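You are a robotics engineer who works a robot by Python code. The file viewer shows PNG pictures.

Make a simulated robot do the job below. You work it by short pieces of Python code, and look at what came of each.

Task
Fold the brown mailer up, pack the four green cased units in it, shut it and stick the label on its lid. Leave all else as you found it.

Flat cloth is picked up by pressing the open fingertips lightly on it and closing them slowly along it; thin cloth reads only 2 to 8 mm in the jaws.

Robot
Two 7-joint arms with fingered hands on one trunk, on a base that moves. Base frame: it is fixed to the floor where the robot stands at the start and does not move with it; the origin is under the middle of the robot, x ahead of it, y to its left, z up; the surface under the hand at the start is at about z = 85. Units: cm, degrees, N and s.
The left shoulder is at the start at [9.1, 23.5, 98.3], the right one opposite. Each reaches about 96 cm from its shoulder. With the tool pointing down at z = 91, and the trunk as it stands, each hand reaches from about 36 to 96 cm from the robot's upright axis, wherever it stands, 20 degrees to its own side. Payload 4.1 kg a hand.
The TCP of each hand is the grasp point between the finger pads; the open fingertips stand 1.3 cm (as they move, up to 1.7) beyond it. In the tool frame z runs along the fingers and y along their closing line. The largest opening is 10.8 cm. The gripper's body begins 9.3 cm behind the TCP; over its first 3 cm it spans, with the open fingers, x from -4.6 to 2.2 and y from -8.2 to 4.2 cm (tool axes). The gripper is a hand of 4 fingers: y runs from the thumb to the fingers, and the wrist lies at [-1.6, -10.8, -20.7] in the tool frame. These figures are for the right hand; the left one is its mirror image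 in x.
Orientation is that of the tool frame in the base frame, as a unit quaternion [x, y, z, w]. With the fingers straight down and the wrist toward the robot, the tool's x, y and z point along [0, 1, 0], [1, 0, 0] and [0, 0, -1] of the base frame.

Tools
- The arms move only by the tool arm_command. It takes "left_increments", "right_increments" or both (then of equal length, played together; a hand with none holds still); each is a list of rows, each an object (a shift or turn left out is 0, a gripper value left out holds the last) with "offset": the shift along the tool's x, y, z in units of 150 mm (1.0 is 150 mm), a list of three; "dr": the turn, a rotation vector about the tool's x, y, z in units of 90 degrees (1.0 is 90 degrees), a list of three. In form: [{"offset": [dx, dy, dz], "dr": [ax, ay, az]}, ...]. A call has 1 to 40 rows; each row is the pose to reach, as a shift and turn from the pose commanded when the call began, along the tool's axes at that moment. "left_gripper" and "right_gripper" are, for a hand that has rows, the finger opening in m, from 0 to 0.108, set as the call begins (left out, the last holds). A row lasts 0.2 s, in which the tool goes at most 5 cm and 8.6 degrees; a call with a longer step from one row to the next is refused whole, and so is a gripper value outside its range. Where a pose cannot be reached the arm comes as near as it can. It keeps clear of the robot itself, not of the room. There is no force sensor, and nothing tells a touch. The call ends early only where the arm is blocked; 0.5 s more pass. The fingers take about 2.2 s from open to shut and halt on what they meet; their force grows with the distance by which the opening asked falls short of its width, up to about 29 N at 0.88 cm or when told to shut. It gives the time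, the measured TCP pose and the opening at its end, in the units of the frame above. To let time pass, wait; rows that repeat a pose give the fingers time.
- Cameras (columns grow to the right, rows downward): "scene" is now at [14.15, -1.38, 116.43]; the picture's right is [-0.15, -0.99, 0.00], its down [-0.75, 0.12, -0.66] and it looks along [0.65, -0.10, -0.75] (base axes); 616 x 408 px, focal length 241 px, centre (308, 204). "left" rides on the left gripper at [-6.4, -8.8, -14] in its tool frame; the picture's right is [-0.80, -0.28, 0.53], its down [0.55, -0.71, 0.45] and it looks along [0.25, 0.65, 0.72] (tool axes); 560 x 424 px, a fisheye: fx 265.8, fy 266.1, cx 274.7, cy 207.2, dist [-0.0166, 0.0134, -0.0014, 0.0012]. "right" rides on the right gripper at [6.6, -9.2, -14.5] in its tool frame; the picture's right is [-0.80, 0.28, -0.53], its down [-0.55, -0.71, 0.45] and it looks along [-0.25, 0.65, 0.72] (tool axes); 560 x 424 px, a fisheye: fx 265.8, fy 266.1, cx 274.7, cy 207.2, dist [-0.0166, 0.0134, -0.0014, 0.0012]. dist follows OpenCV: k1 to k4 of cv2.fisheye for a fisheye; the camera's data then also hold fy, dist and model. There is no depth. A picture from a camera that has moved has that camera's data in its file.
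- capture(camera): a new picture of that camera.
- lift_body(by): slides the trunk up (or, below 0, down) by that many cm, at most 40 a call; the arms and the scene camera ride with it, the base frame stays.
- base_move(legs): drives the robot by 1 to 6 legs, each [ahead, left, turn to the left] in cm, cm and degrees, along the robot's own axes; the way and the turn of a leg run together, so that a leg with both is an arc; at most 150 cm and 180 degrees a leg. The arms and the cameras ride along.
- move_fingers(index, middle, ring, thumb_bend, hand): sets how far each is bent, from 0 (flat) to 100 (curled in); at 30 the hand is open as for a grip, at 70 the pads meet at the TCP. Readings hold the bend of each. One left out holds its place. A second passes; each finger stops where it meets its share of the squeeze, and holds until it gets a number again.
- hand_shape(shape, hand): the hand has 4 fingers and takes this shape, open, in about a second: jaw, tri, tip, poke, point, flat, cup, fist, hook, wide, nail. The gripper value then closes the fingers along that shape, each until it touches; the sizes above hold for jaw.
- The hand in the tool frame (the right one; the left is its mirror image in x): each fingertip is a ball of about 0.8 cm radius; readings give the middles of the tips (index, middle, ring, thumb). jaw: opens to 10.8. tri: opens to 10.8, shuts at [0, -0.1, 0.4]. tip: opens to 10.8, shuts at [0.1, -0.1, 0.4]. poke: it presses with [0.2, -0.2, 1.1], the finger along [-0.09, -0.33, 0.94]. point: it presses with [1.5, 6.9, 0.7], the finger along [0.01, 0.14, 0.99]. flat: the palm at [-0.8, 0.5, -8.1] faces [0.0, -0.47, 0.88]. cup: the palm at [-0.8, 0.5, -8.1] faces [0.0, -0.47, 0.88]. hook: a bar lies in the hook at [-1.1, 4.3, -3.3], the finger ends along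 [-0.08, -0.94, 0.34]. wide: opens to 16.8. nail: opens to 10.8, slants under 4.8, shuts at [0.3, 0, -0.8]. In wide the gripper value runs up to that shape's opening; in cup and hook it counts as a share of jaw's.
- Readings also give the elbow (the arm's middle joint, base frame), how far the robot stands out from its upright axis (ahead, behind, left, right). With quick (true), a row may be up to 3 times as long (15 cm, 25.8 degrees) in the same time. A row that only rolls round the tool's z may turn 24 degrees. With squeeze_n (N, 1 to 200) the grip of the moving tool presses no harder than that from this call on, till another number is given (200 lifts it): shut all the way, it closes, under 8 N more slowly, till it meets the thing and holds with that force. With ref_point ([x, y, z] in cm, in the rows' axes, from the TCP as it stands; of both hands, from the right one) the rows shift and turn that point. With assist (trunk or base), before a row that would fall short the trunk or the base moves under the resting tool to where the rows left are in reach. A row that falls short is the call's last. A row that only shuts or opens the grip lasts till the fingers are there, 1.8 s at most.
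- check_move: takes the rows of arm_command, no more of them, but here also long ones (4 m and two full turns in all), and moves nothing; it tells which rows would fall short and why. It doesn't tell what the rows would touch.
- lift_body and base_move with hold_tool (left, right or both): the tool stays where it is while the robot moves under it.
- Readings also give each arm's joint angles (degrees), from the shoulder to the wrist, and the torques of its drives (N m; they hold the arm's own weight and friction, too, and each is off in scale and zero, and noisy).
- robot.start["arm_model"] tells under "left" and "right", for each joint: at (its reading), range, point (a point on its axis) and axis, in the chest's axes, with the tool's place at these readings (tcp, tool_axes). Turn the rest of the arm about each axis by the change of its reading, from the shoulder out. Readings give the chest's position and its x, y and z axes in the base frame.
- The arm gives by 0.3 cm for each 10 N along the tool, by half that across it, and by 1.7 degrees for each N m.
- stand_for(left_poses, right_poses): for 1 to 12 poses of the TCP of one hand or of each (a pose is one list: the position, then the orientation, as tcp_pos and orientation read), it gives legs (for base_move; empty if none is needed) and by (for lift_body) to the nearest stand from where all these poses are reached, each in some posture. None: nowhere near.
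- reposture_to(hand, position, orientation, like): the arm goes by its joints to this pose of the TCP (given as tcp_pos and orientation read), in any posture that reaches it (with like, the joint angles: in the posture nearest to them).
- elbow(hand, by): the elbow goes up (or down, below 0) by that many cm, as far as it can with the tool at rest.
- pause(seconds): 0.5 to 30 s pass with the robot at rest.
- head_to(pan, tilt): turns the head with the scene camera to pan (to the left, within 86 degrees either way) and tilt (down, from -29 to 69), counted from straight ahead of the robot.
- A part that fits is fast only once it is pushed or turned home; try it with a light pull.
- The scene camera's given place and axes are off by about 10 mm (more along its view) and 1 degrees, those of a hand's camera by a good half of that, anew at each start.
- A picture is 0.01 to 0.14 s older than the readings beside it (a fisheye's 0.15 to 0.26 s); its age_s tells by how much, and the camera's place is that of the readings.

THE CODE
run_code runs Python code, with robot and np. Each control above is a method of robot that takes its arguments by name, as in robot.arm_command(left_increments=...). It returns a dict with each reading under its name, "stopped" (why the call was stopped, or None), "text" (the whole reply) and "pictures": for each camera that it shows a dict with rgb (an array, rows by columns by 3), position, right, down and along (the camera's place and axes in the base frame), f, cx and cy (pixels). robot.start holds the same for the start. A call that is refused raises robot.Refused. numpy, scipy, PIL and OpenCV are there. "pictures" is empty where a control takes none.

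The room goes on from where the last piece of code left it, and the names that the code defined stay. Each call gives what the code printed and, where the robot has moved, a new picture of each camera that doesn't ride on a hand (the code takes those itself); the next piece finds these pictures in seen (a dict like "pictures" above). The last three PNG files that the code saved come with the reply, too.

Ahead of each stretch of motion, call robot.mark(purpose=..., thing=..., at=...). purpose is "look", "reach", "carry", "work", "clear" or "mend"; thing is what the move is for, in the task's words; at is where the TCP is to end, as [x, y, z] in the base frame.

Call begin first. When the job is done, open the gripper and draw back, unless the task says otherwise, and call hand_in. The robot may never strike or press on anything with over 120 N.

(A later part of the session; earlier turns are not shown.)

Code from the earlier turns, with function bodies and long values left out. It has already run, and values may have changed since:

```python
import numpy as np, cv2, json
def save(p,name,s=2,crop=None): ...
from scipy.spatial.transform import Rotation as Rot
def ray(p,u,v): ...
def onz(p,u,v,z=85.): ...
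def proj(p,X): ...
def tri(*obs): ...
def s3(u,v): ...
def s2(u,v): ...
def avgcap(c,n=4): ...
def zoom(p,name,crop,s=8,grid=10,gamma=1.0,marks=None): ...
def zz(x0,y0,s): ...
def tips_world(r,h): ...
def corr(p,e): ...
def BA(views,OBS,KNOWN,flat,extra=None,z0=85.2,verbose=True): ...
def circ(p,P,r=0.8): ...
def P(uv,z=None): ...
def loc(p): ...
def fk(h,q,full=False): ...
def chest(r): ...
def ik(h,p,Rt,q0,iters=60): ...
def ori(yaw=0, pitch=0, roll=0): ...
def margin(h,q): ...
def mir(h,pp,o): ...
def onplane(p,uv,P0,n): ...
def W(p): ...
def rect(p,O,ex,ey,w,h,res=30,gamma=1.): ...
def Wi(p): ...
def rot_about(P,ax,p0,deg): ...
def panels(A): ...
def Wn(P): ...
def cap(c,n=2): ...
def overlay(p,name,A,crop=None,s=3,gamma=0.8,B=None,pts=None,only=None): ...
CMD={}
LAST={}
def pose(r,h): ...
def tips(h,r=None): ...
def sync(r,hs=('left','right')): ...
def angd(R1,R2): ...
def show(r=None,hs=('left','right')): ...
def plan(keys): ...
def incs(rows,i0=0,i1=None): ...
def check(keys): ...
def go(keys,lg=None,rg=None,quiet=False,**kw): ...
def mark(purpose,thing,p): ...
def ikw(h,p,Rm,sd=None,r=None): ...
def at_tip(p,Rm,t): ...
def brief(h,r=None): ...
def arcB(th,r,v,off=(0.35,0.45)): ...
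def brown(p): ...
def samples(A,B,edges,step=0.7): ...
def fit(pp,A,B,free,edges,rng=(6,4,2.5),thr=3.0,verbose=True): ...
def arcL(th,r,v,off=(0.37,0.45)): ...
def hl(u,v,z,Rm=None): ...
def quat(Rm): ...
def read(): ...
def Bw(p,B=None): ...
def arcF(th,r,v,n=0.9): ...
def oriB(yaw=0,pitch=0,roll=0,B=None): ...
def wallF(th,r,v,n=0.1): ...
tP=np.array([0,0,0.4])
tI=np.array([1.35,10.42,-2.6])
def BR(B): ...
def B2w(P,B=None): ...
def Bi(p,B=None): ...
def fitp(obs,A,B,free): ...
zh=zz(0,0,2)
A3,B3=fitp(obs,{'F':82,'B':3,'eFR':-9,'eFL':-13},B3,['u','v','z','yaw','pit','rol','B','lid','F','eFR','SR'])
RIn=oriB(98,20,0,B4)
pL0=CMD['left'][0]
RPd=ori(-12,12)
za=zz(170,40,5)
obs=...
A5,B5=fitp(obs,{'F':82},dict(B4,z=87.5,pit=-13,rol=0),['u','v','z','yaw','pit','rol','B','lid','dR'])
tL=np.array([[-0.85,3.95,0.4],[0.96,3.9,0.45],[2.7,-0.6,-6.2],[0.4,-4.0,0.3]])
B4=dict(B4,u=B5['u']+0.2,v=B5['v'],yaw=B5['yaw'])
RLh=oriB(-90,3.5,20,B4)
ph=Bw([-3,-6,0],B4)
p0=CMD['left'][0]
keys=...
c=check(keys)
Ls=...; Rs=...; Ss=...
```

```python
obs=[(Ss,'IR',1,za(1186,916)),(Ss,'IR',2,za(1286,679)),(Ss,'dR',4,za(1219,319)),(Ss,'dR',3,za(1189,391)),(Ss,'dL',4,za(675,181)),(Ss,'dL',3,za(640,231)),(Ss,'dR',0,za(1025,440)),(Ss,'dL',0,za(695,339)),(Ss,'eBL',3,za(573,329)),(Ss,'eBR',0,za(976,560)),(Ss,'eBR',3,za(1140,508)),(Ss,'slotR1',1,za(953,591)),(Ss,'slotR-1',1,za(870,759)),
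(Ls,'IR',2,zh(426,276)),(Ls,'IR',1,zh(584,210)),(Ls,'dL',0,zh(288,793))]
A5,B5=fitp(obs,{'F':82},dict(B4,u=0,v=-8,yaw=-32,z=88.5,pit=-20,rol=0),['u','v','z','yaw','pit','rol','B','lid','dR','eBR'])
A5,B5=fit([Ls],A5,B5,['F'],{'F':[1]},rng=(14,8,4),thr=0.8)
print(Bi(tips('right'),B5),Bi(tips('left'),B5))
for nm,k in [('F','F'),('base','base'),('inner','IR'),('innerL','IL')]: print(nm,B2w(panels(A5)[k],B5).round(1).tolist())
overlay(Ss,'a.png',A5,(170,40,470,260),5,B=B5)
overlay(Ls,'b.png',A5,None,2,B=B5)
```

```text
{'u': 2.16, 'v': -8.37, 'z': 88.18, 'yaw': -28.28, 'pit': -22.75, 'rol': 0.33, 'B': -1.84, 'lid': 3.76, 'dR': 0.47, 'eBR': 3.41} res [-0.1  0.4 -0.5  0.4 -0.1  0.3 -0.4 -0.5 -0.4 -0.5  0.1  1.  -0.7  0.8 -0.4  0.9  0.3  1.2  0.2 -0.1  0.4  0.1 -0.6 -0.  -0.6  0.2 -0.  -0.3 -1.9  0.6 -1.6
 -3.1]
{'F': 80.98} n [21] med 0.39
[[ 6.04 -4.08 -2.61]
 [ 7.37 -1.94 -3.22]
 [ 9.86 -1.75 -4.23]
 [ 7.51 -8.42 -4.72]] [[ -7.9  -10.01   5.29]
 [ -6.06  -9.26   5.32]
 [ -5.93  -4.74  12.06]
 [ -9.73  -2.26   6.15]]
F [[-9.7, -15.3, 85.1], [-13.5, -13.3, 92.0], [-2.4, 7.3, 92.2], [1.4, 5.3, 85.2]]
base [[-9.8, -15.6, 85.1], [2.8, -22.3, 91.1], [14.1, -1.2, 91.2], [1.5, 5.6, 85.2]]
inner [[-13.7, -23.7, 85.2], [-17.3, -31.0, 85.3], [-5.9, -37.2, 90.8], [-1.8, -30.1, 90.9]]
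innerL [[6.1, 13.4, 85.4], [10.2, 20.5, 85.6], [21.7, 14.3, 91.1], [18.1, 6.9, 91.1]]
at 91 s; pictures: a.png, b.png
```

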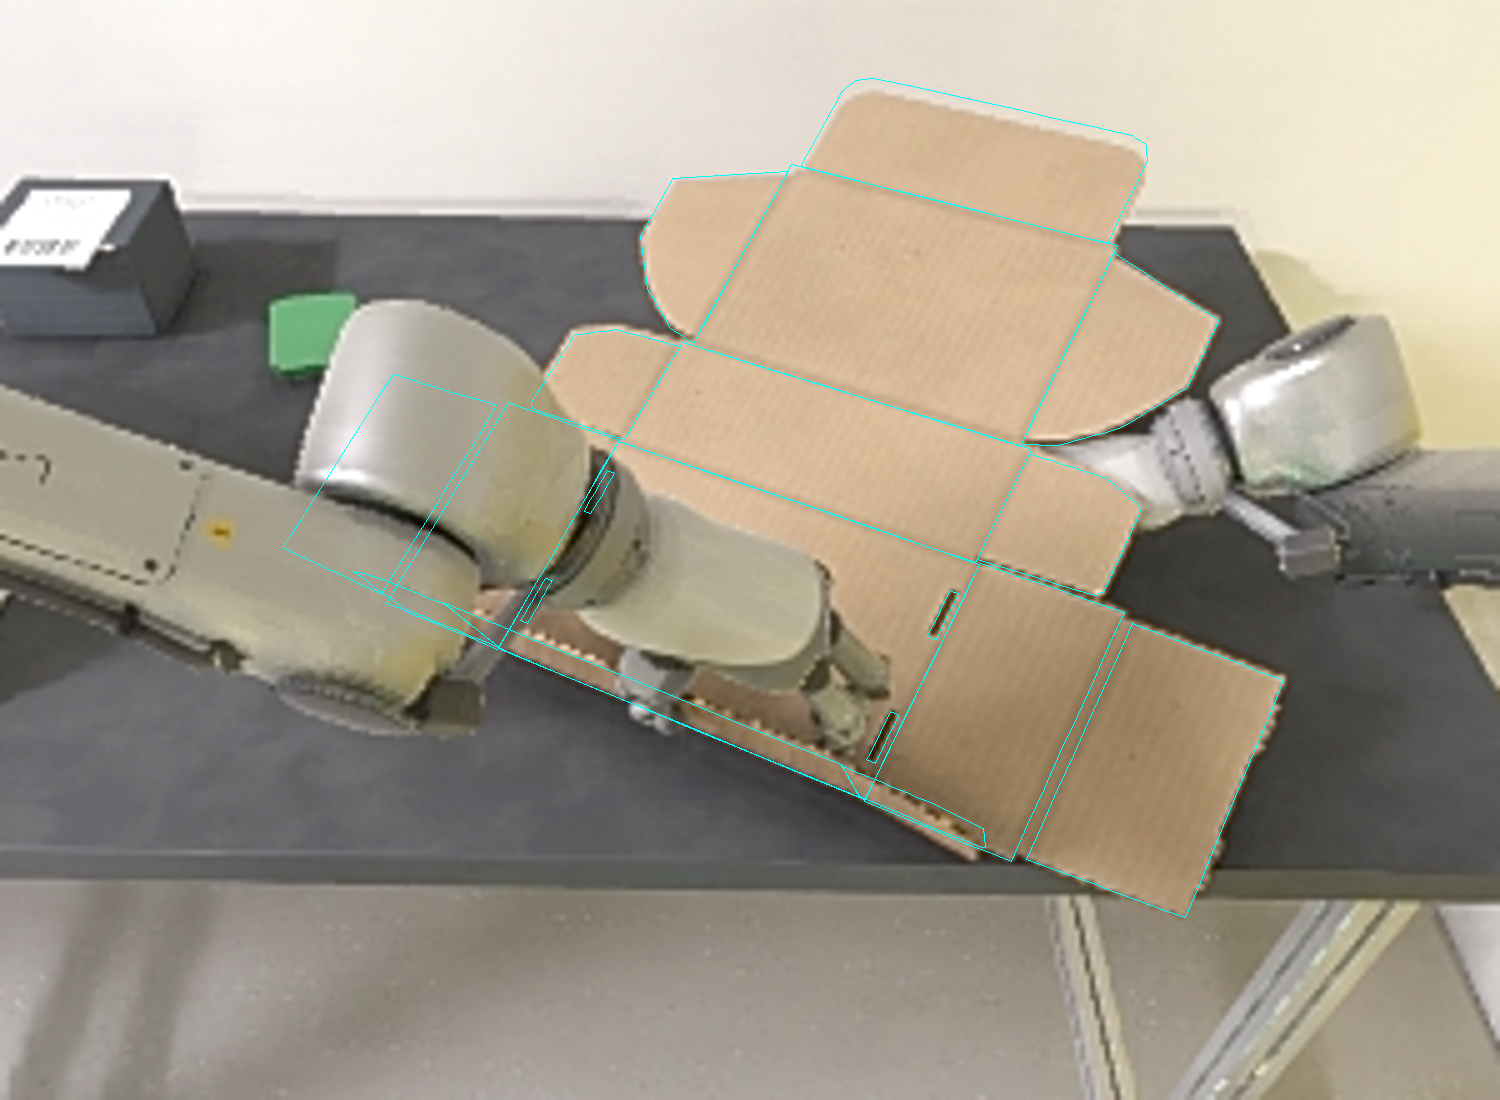

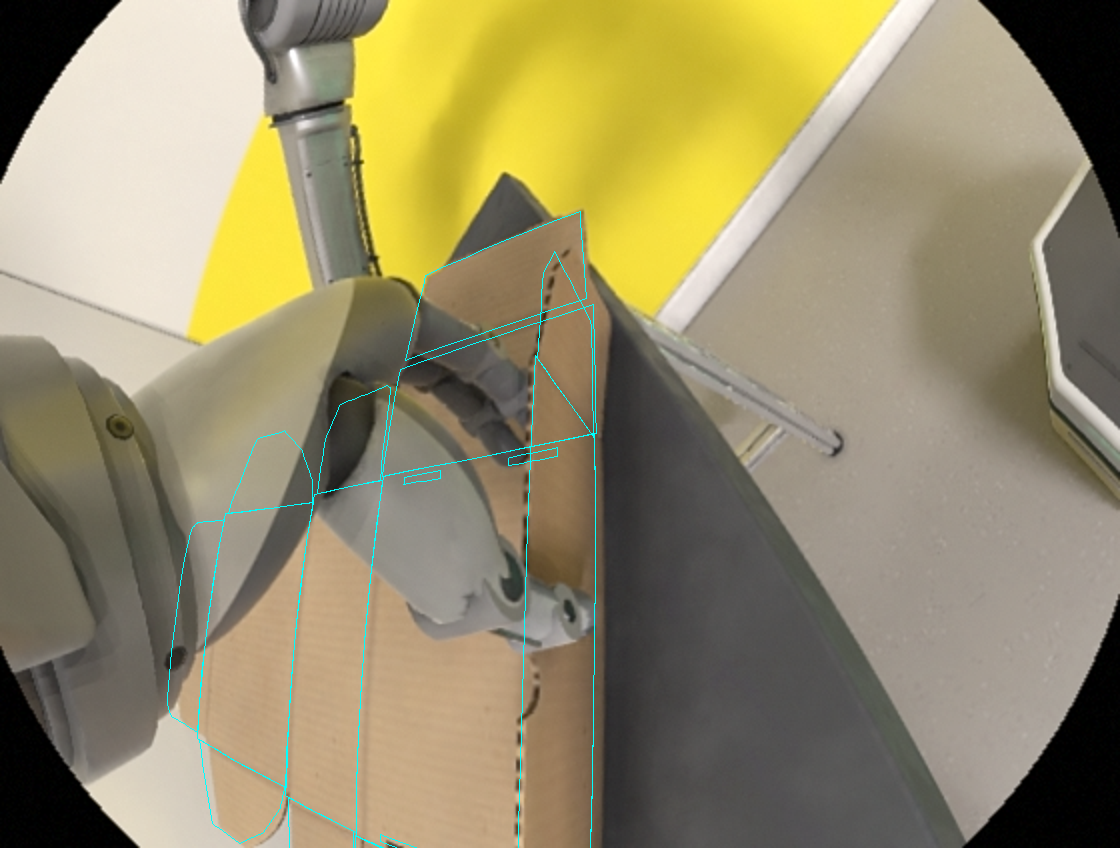

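```python
B6=dict(u=2.67,v=-8.67,z=85.55,yaw=-28.3)
RIn=oriB(98,20,0,B6)
mark('mend','brown mailer: back wall',at_tip(Bw([13.4,-9.3,2.5],B6),RIn,tI)[0])
keys=[{'R':at_tip(Bw([13.4,-9.3,2.5],B6),RIn,tI),'s':1.5,'a':3.5}]
c=check(keys)
r=go(keys,quiet=True);brief('right')
mid=Bw([-10.1,-5.5,5.3],B6)
RF2=oriB(-15,18,0,B6)
mark('mend','brown mailer: front wall',mid+[-2,1,7])
keys=[{'L':at_tip(mid,RF2,tP),'a':7}]
c=check(keys)
r=go(keys,quiet=True);brief('left')
Ss,Ls,Rs=cap('scene',1),cap('left',1),cap('right',1)
B7=dict(B6,u=2.4,v=-8.5,z=87.5,pit=-15.5,rol=0)
overlay(Ss,'a.png',{'F':82},(170,40,470,260),5,B=B7)
overlay(Ls,'b.png',{'F':82},None,2,B=B7,pts=tips('right'))
overlay(Rs,'c.png',{'F':82},None,2,B=B7)
```

```text
6 rows: every row is in reach
right fingertips at the last pose, as now bent (base frame): [[46.3, -28.4, 88.1], [49.0, -28.4, 88.1], [50.6, -30.5, 88.1], [43.9, -32.6, 86.7]]
right err [-0.23 -0.07 -0.03] ang 0.52 idx [  9.83 -23.46  88.1 ] th [  8.06 -27.97  86.67] ft [1.26, 10.31, -2.65] [1.36, 5.28, -3.01] tq [25.28, 9.84, 8.28, -4.04, 1.05, 0.57, -0.11]
8 rows: every row is in reach
left fingertips at the last pose, as now bent (base frame): [[31.2, -14.7, 92.5], [32.7, -13.5, 92.5], [29.9, -7.4, 97.1], [27.5, -8.0, 90.2]]
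left err [-0.07  0.1   0.54] ang 0.27 idx [ -6.84 -11.85  92.57] th [-11.4   -5.78  90.28] ft [-0.93, 3.89, 0.43] [0.36, -3.93, 0.28] tq [19.01, 6.82, 9.22, 3.48, -1.4, 0.4, -0.08]
at 95 s; pictures: scene, a.png, b.png, c.png
```

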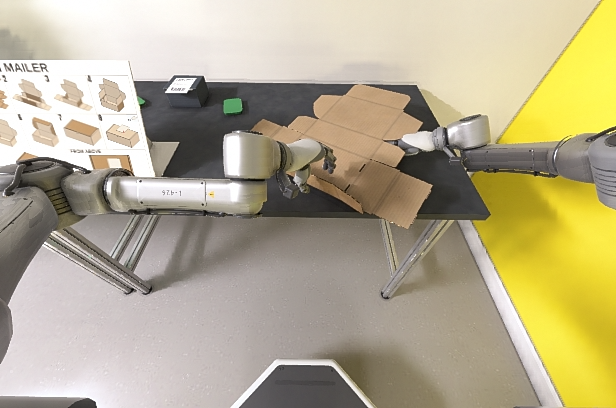

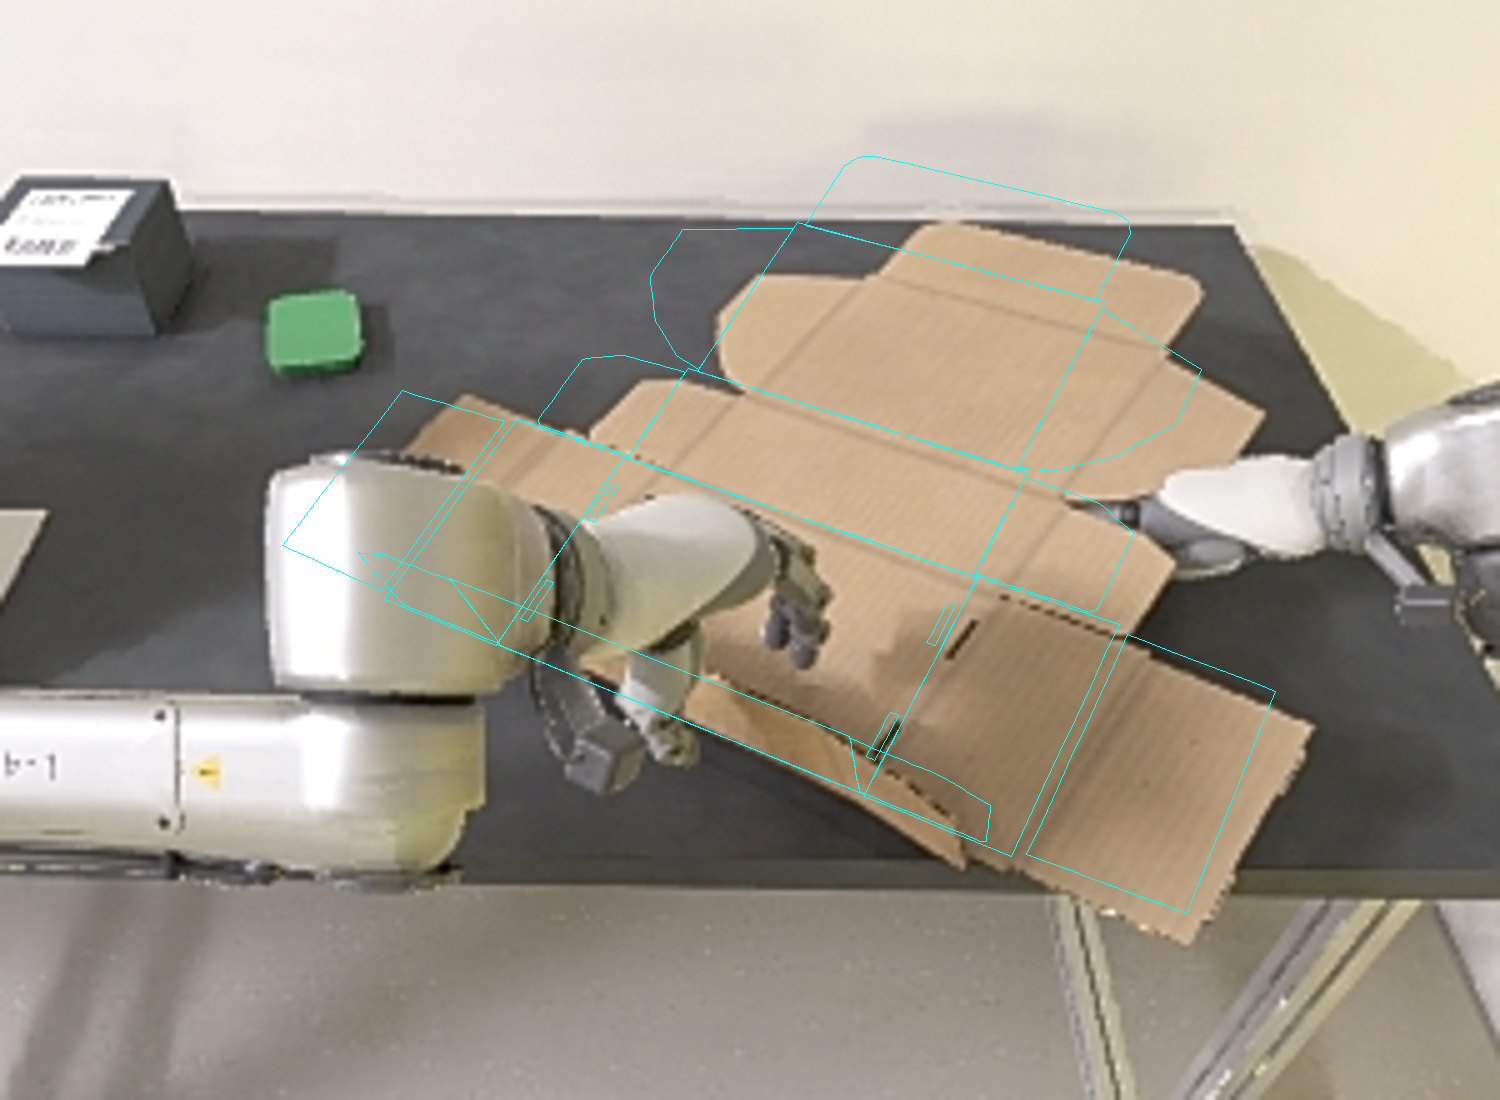

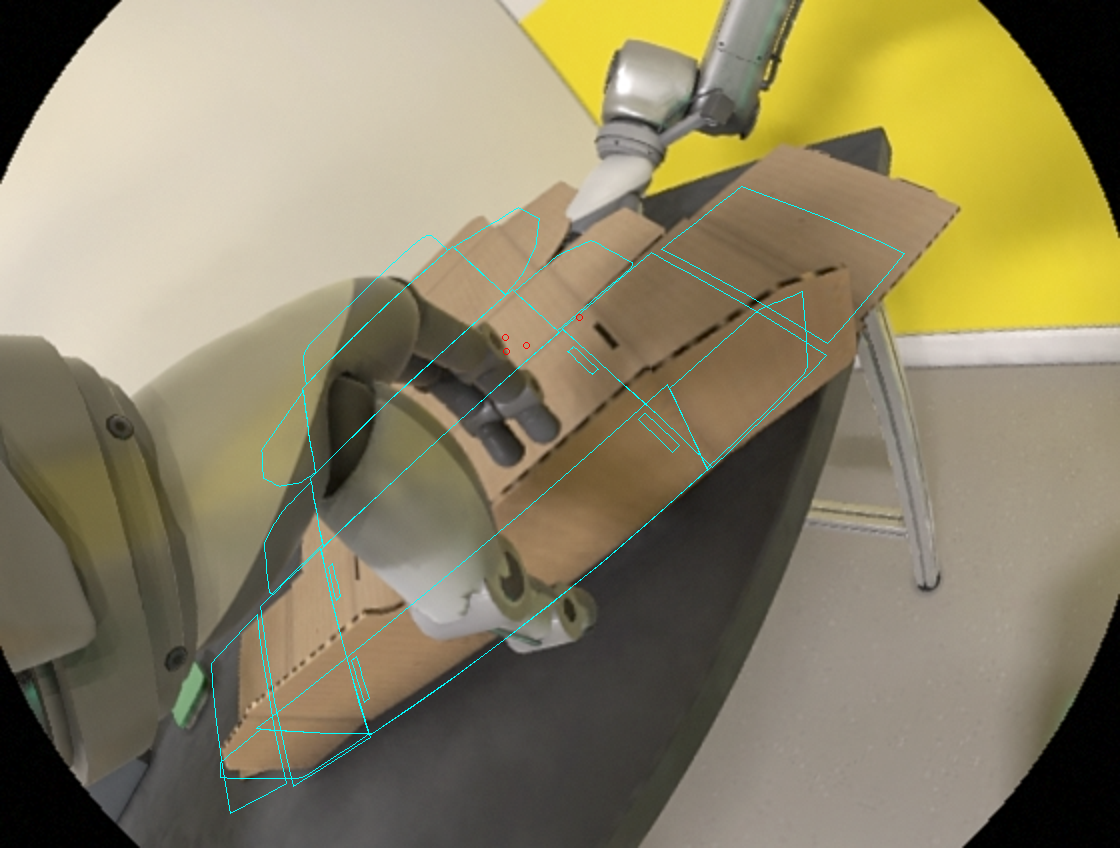

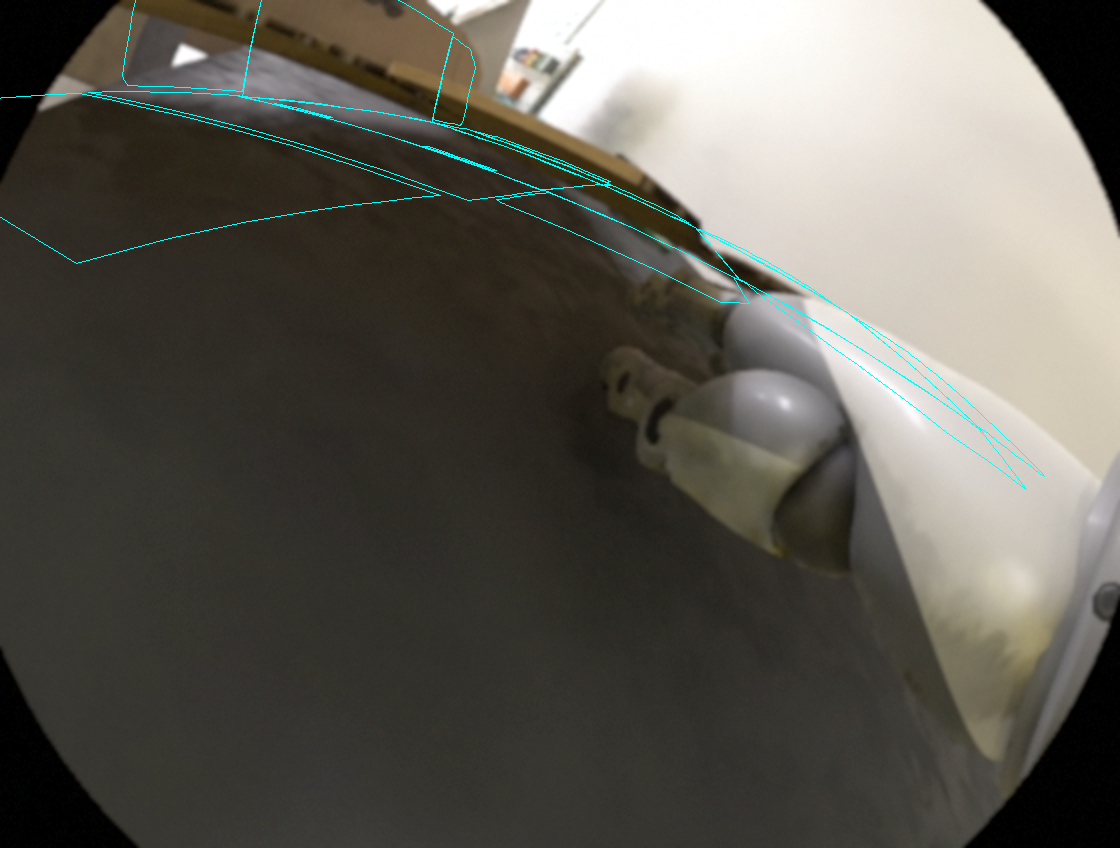

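```python
obs=[(Ss,'IR',1,za(1189,945)),(Ss,'IR',2,za(1313,725)),(Ss,'dR',4,za(1266,413)),(Ss,'dL',4,za(759,276)),(Ss,'dL',3,za(715,318)),(Ss,'dR',0,za(1066,499)),(Ss,'dL',0,za(746,393)),(Ss,'eBL',3,za(639,380)),(Ss,'eBR',0,za(1001,596)),(Ss,'eBR',3,za(1175,564)),(Ss,'slotR1',1,za(973,620)),(Ss,'IL',2,za(465,395)),
(Ls,'IR',2,zh(780,145)),(Ls,'IR',1,zh(960,208)),(Ls,'eBR',3,zh(627,208)),(Ls,'F',1,zh(643,373))]
A5,B5=fitp(obs,{'F':82},dict(B7),['u','v','z','yaw','pit','rol','B','lid','dR','eBR','F'])
print(Bi(tips('right'),B5),Bi(tips('left'),B5))
for nm,k in [('F','F'),('base','base'),('inner','IR'),('innerL','IL'),('tuck','tuck')]: print(nm,B2w(panels(A5)[k],B5).round(1).tolist())
overlay(Ss,'a.png',A5,(170,40,470,260),5,B=B5)
```

```text
{'u': 1.23, 'v': -9.3, 'z': 88.46, 'yaw': -35.65, 'pit': -10.51, 'rol': -4.27, 'B': -0.81, 'lid': -1.13, 'dR': 4.37, 'eBR': 0.51, 'F': 76.84} res [-0.7 -0.2 -0.4  0.2 -0.3 -0.1 -0.1  0.3  1.  -0.8 -1.6 -0.3  1.1  0.3  0.5  0.  -0.1 -0.9 -0.4 -0.1 -0.8 -0.8  0.4  0.9  1.2 -0.4 -0.1  0.  -0.6  0.4  0.4
 -0.3]
[[ 14.89  -6.23  -3.63]
 [ 16.74  -4.43  -3.86]
 [ 19.38  -4.79  -4.33]
 [ 15.81 -10.79  -5.59]] [[ -4.24  -7.13   4.45]
 [ -3.96  -5.17   4.62]
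 [ -9.17  -2.96  10.42]
 [-11.77  -4.79   3.69]]
F [[-11.9, -14.3, 87.9], [-14.2, -11.9, 95.4], [-0.3, 6.9, 93.6], [2.0, 4.5, 86.2]]
base [[-12.1, -14.5, 87.9], [0.3, -23.4, 90.8], [14.5, -4.1, 89.0], [2.1, 4.8, 86.2]]
inner [[-17.1, -21.9, 88.7], [-21.7, -28.7, 89.3], [-10.4, -36.8, 91.9], [-5.3, -30.4, 91.3]]
innerL [[7.8, 11.8, 85.6], [12.9, 18.2, 85.0], [24.2, 10.1, 87.6], [19.6, 3.3, 88.3]]
tuck [[19.8, -35.4, 94.2], [24.9, -39.1, 95.2], [26.1, -39.4, 95.3], [27.2, -38.8, 95.3], [37.6, -24.7, 94.0], [37.9, -23.5, 93.9], [37.3, -22.5, 93.7], [32.1, -18.7, 92.7]]
at 95 s; pictures: a.png
```

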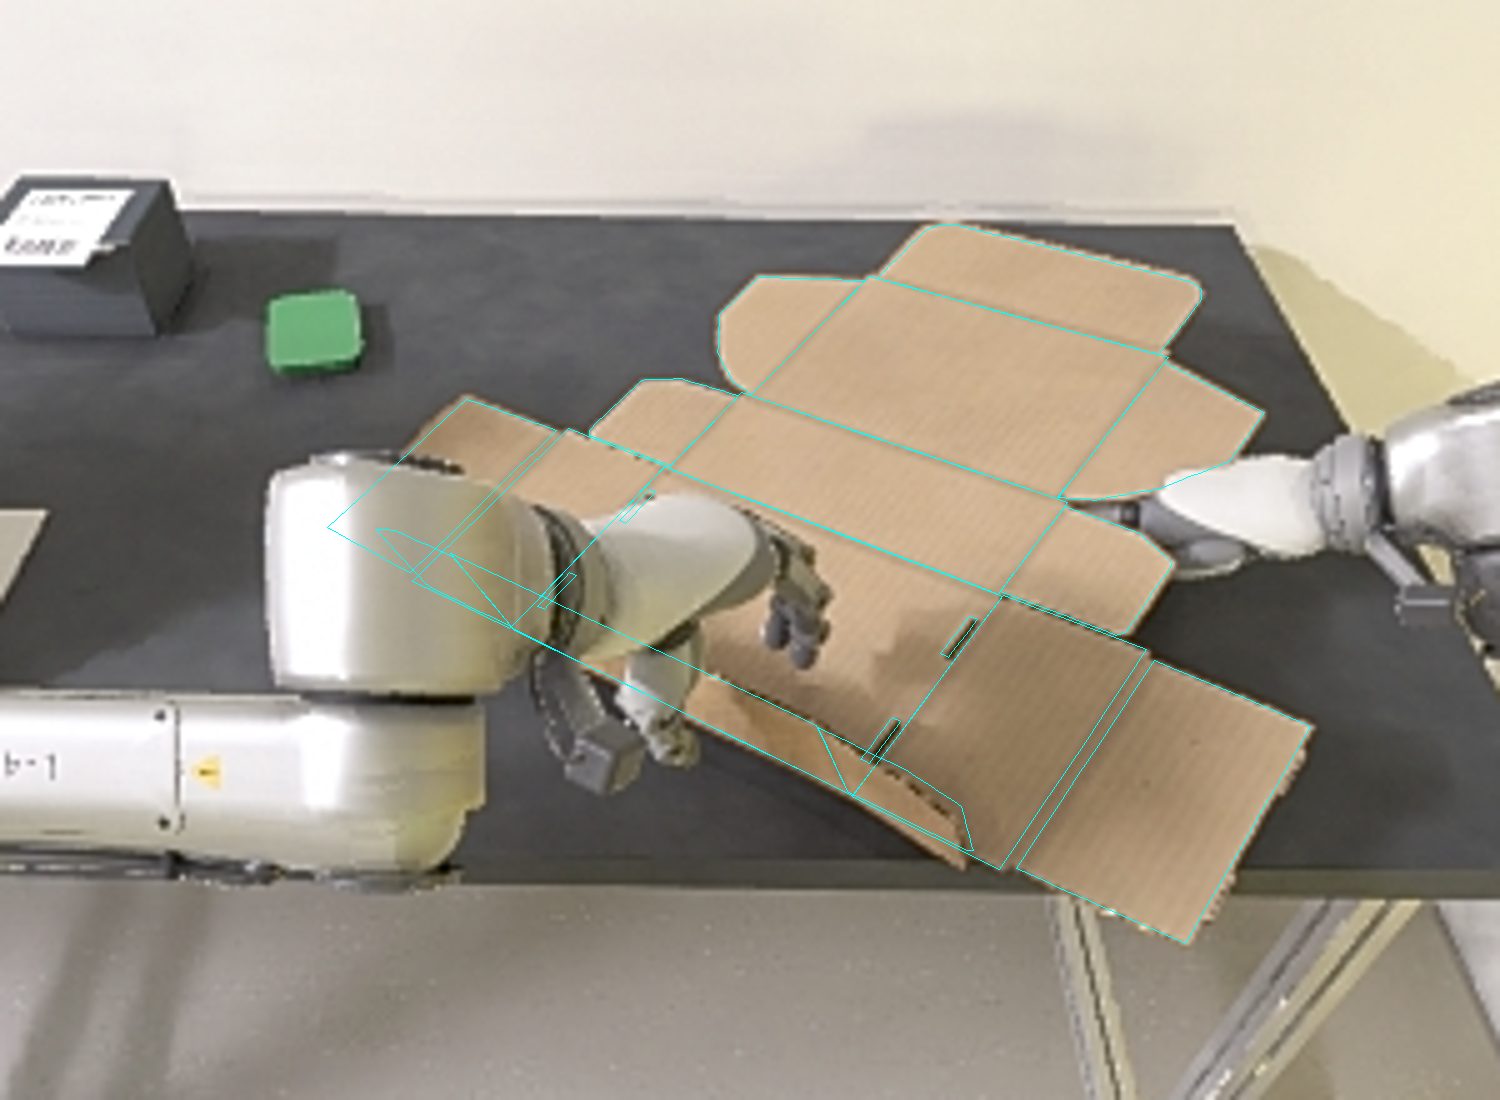

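```python
B6=dict(u=1.4,v=-9.6,z=85.55,yaw=-35.6)
for yw in [-80,-90,-97]:
    p,Rm=hl(*Bw([-3,-6,0],B6)[:2],85,oriB(yw,3.5,20,B6))
    q,e1,e2,pj=ikw('left',p,Rm,LAST['r']['left_joint angles']);print(yw,q.round(),round(e1,1),round(e2,1),'elb',pj[3].round(),'wr',pj[5].round())
p0,R0=CMD['left']
up=Rot.from_euler('z',-35.6,degrees=True).apply([-0.25,0,1])
mark('mend','brown mailer: front wall',p0+up*12)
r=go([{'L':(p0+up*12,None),'s':2.5}],quiet=True);brief('left')
Ss,Ls,Rs=cap('scene',1),cap('left',1),cap('right',1)
overlay(Ss,'a.png',A5,(170,40,470,260),5,B=B5)
overlay(Ls,'b.png',A5,None,2,B=B5,pts=tips('right'))
```

```text
-80 [  95.   34. -123.   87.    8.   22.   47.] 0.0 0.0 elb [-19.  24. 123.] wr [ -4.   1. 105.]
-90 [  88.   33. -110.   76.  -17.   37.   59.] 0.0 0.0 elb [-19.  25. 119.] wr [ -2.   0. 105.]
-97 [  84.   32. -104.   70.  -25.   47.   58.] 0.0 0.0 elb [-19.  25. 116.] wr [ -0.  -0. 105.]
left err [-0.18  0.12  0.4 ] ang 0.19 idx [ -9.39 -10.08 104.43] th [-13.95  -4.01 102.14] ft [-0.93, 3.89, 0.43] [0.36, -3.93, 0.28] tq [18.66, 6.92, 9.5, 1.72, -1.37, 0.43, 0.08]
at 96 s; pictures: scene, a.png, b.png
```

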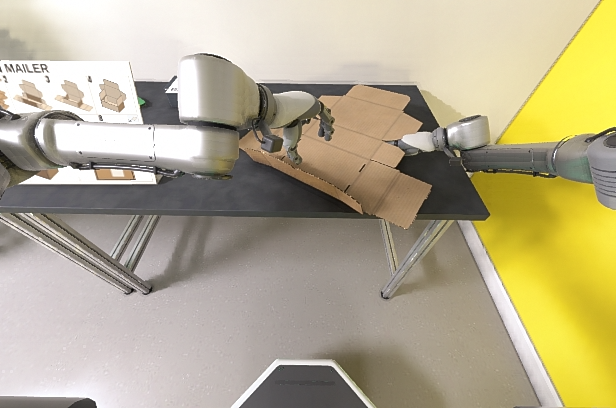

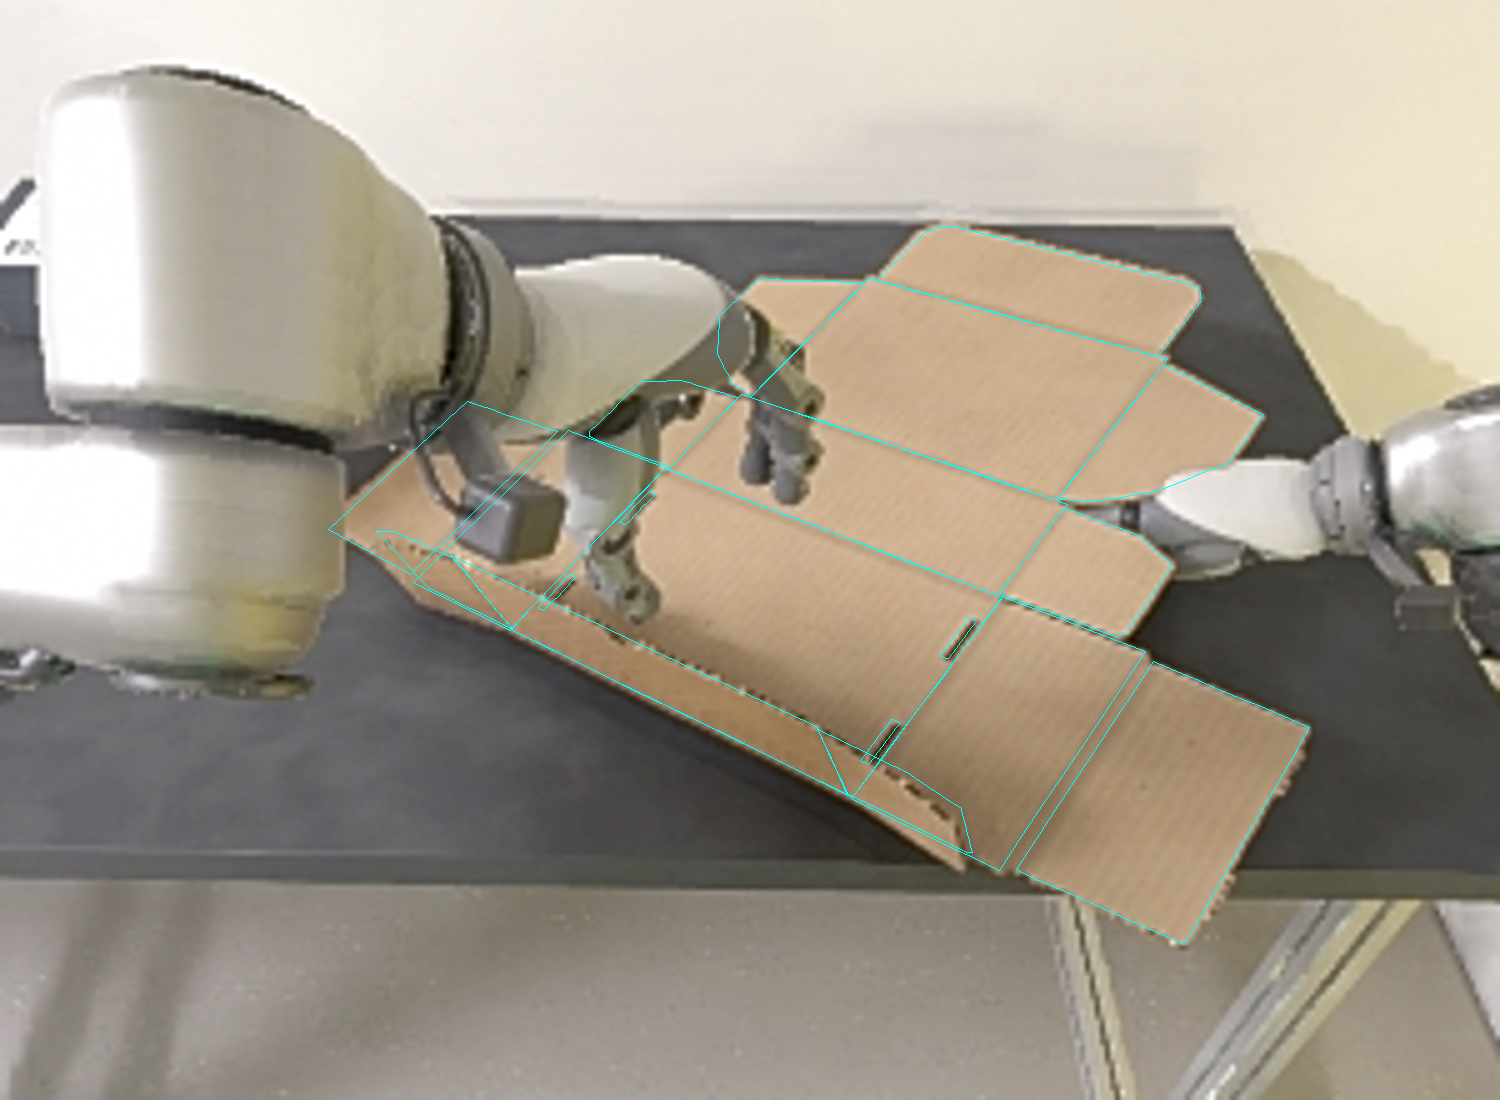

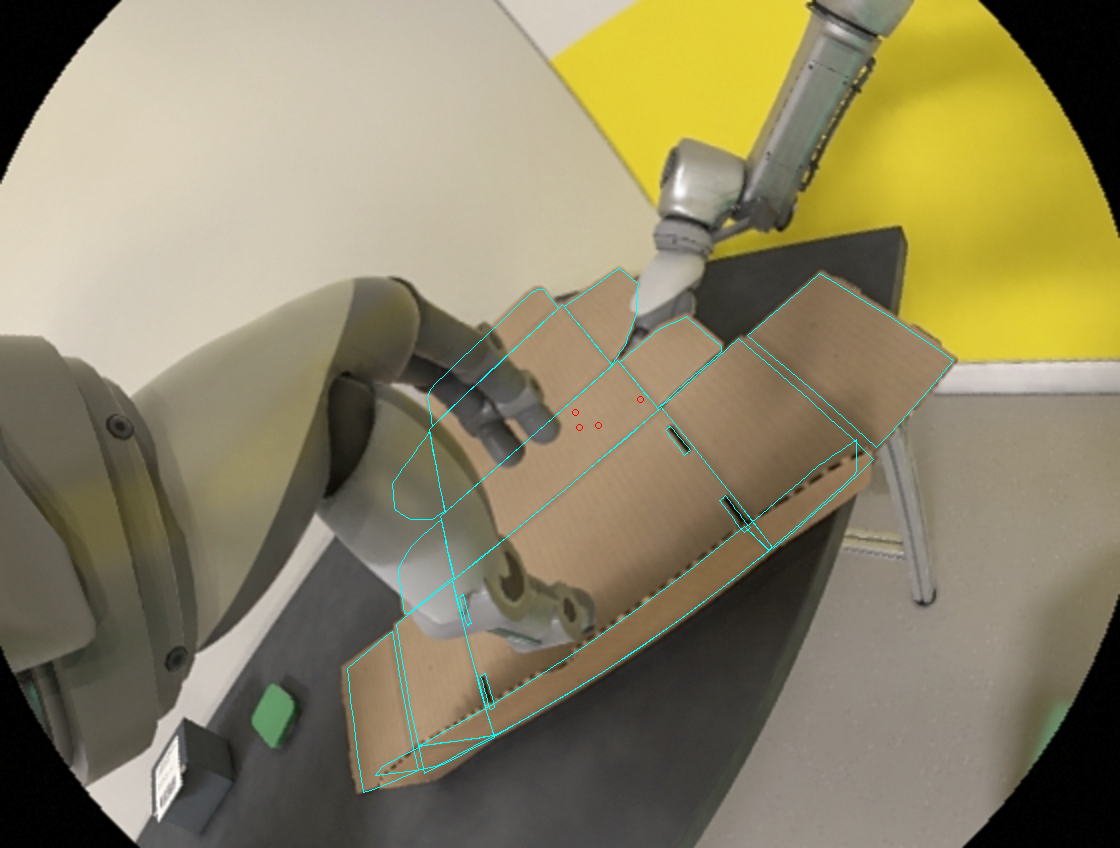

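```python
B6=dict(u=1.4,v=-9.4,z=85.55,yaw=-35.6)
RLh=oriB(-88,3.5,20,B6);ph=Bw([-2.8,-5.8,0],B6)
RIn=oriB(98,20,0,B6)
mark('reach','brown mailer: floor panel',[ph[0],ph[1],86])
keys=[{'L':hl(ph[0]-1.5,ph[1]+1,98),'a':7},{'L':hl(ph[0]-0.3,ph[1]+0.2,91),'s':2.5},{'L':hl(ph[0],ph[1],87.3),'s':1.0}]
c=check(keys)
if 'every row' in c['text']:
    r=go(keys)
    Ss,Ls,Rs=cap('scene',1),cap('left',1),cap('right',1)
    B7=dict(B6,u=1.1,v=-9.2,z=87.5,pit=-15.5,rol=0)
    overlay(Ss,'a.png',{'F':80},(170,40,470,260),5,B=B7)
    overlay(Ls,'b.png',{'F':80},None,2,B=B7,pts=tips('right'))
```

```text
19 rows: every row is in reach
left fingertips at the last pose, as now bent (base frame): [[30.4, -18.0, 87.7], [31.8, -19.2, 88.3], [34.7, -15.0, 94.6], [36.5, -13.0, 87.8]]
t 100.6 stopped None
left tri p [ -4.4  -12.42  88.1 ] err [-0.15  0.06  0.39] ang 0.1 gap 6.21 bend [47.0, 47.0, 95.0, 47.0]
   tips [[-7.19, -15.29, 87.62], [-5.65, -16.29, 88.37], [-3.24, -11.76, 94.65], [-1.87, -9.41, 87.72]] 
   q [77.7, 36.9, -77.3, 94.8, 111.4, -44.9, -69.9] tq [24.43, 7.44, 10.26, 0.74, -0.5, 0.64, 0.03] elbow [-21.  29. 115.]
at 101 s; pictures: scene, a.png, b.png
```

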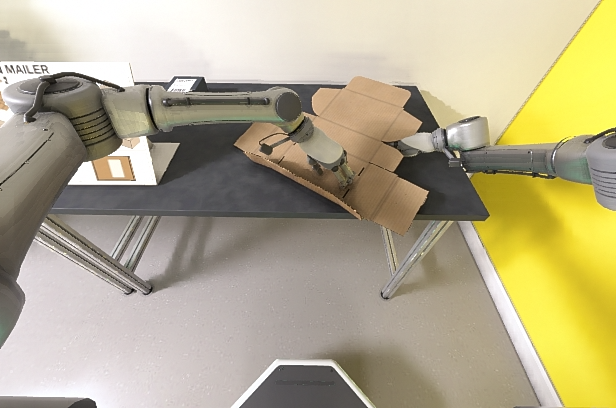

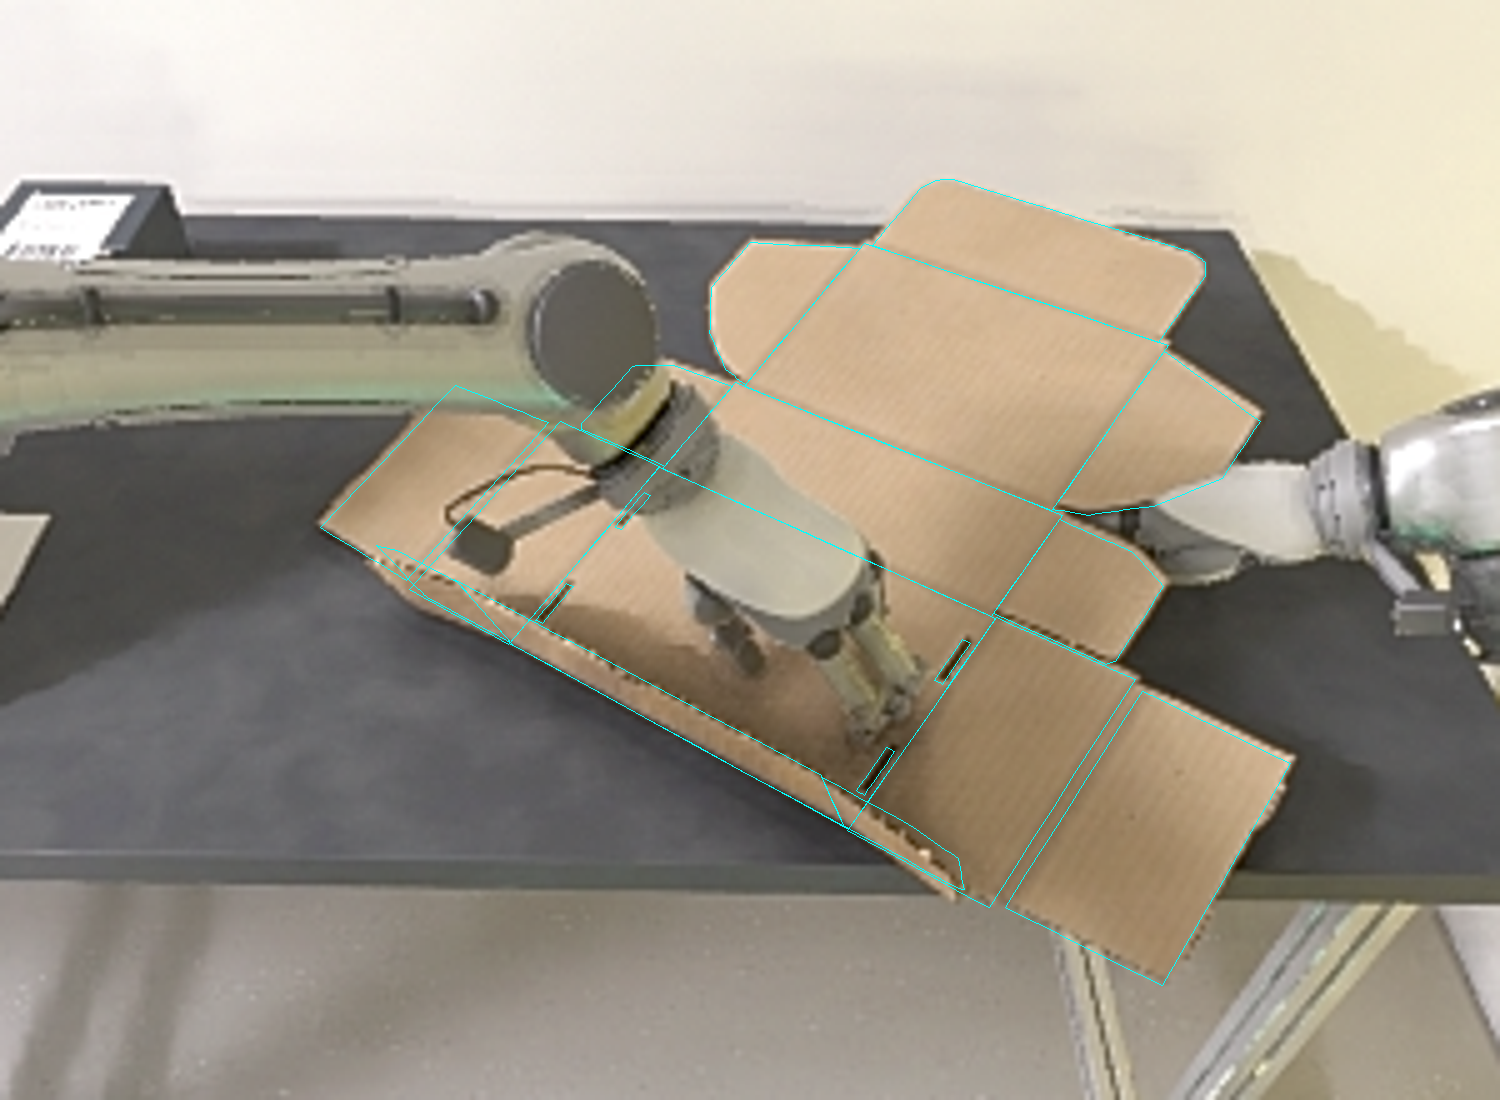

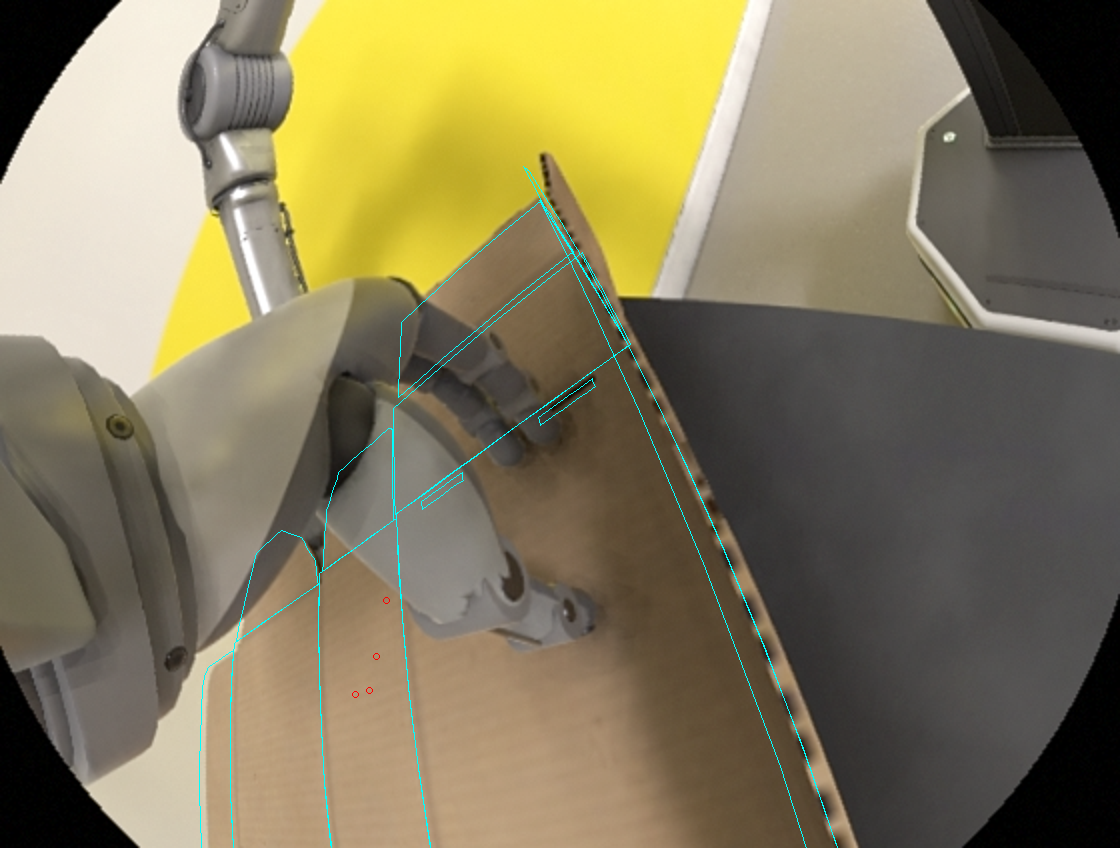

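```python
ps=cap('scene'); pl=cap('left'); pr=cap('right')
from PIL import Image
for nm,p in (('a.png',ps),('b.png',pl),('c.png',pr)):
    im=Image.fromarray(np.asarray(p['rgb']).astype(np.uint8))
    im.resize((im.width*2,im.height*2),Image.LANCZOS).save(nm)
print(CMD)
print(ps.keys())
```

```text
{'left': (array([ -4.25, -12.49,  87.71]), array([[ 0.79, -0.55,  0.25],
       [-0.5 , -0.83, -0.24],
       [ 0.34,  0.06, -0.94]])), 'right': (array([  8.24, -32.03,  82.04]), array([[-0.94,  0.33,  0.12],
       [ 0.35,  0.88,  0.32],
       [-0.  ,  0.34, -0.94]]))}
dict_keys(['position', 'right', 'down', 'along', 'f', 'cx', 'cy', 'age_s', 'rgb'])
at 101 s; pictures: a.png, b.png, c.png
```

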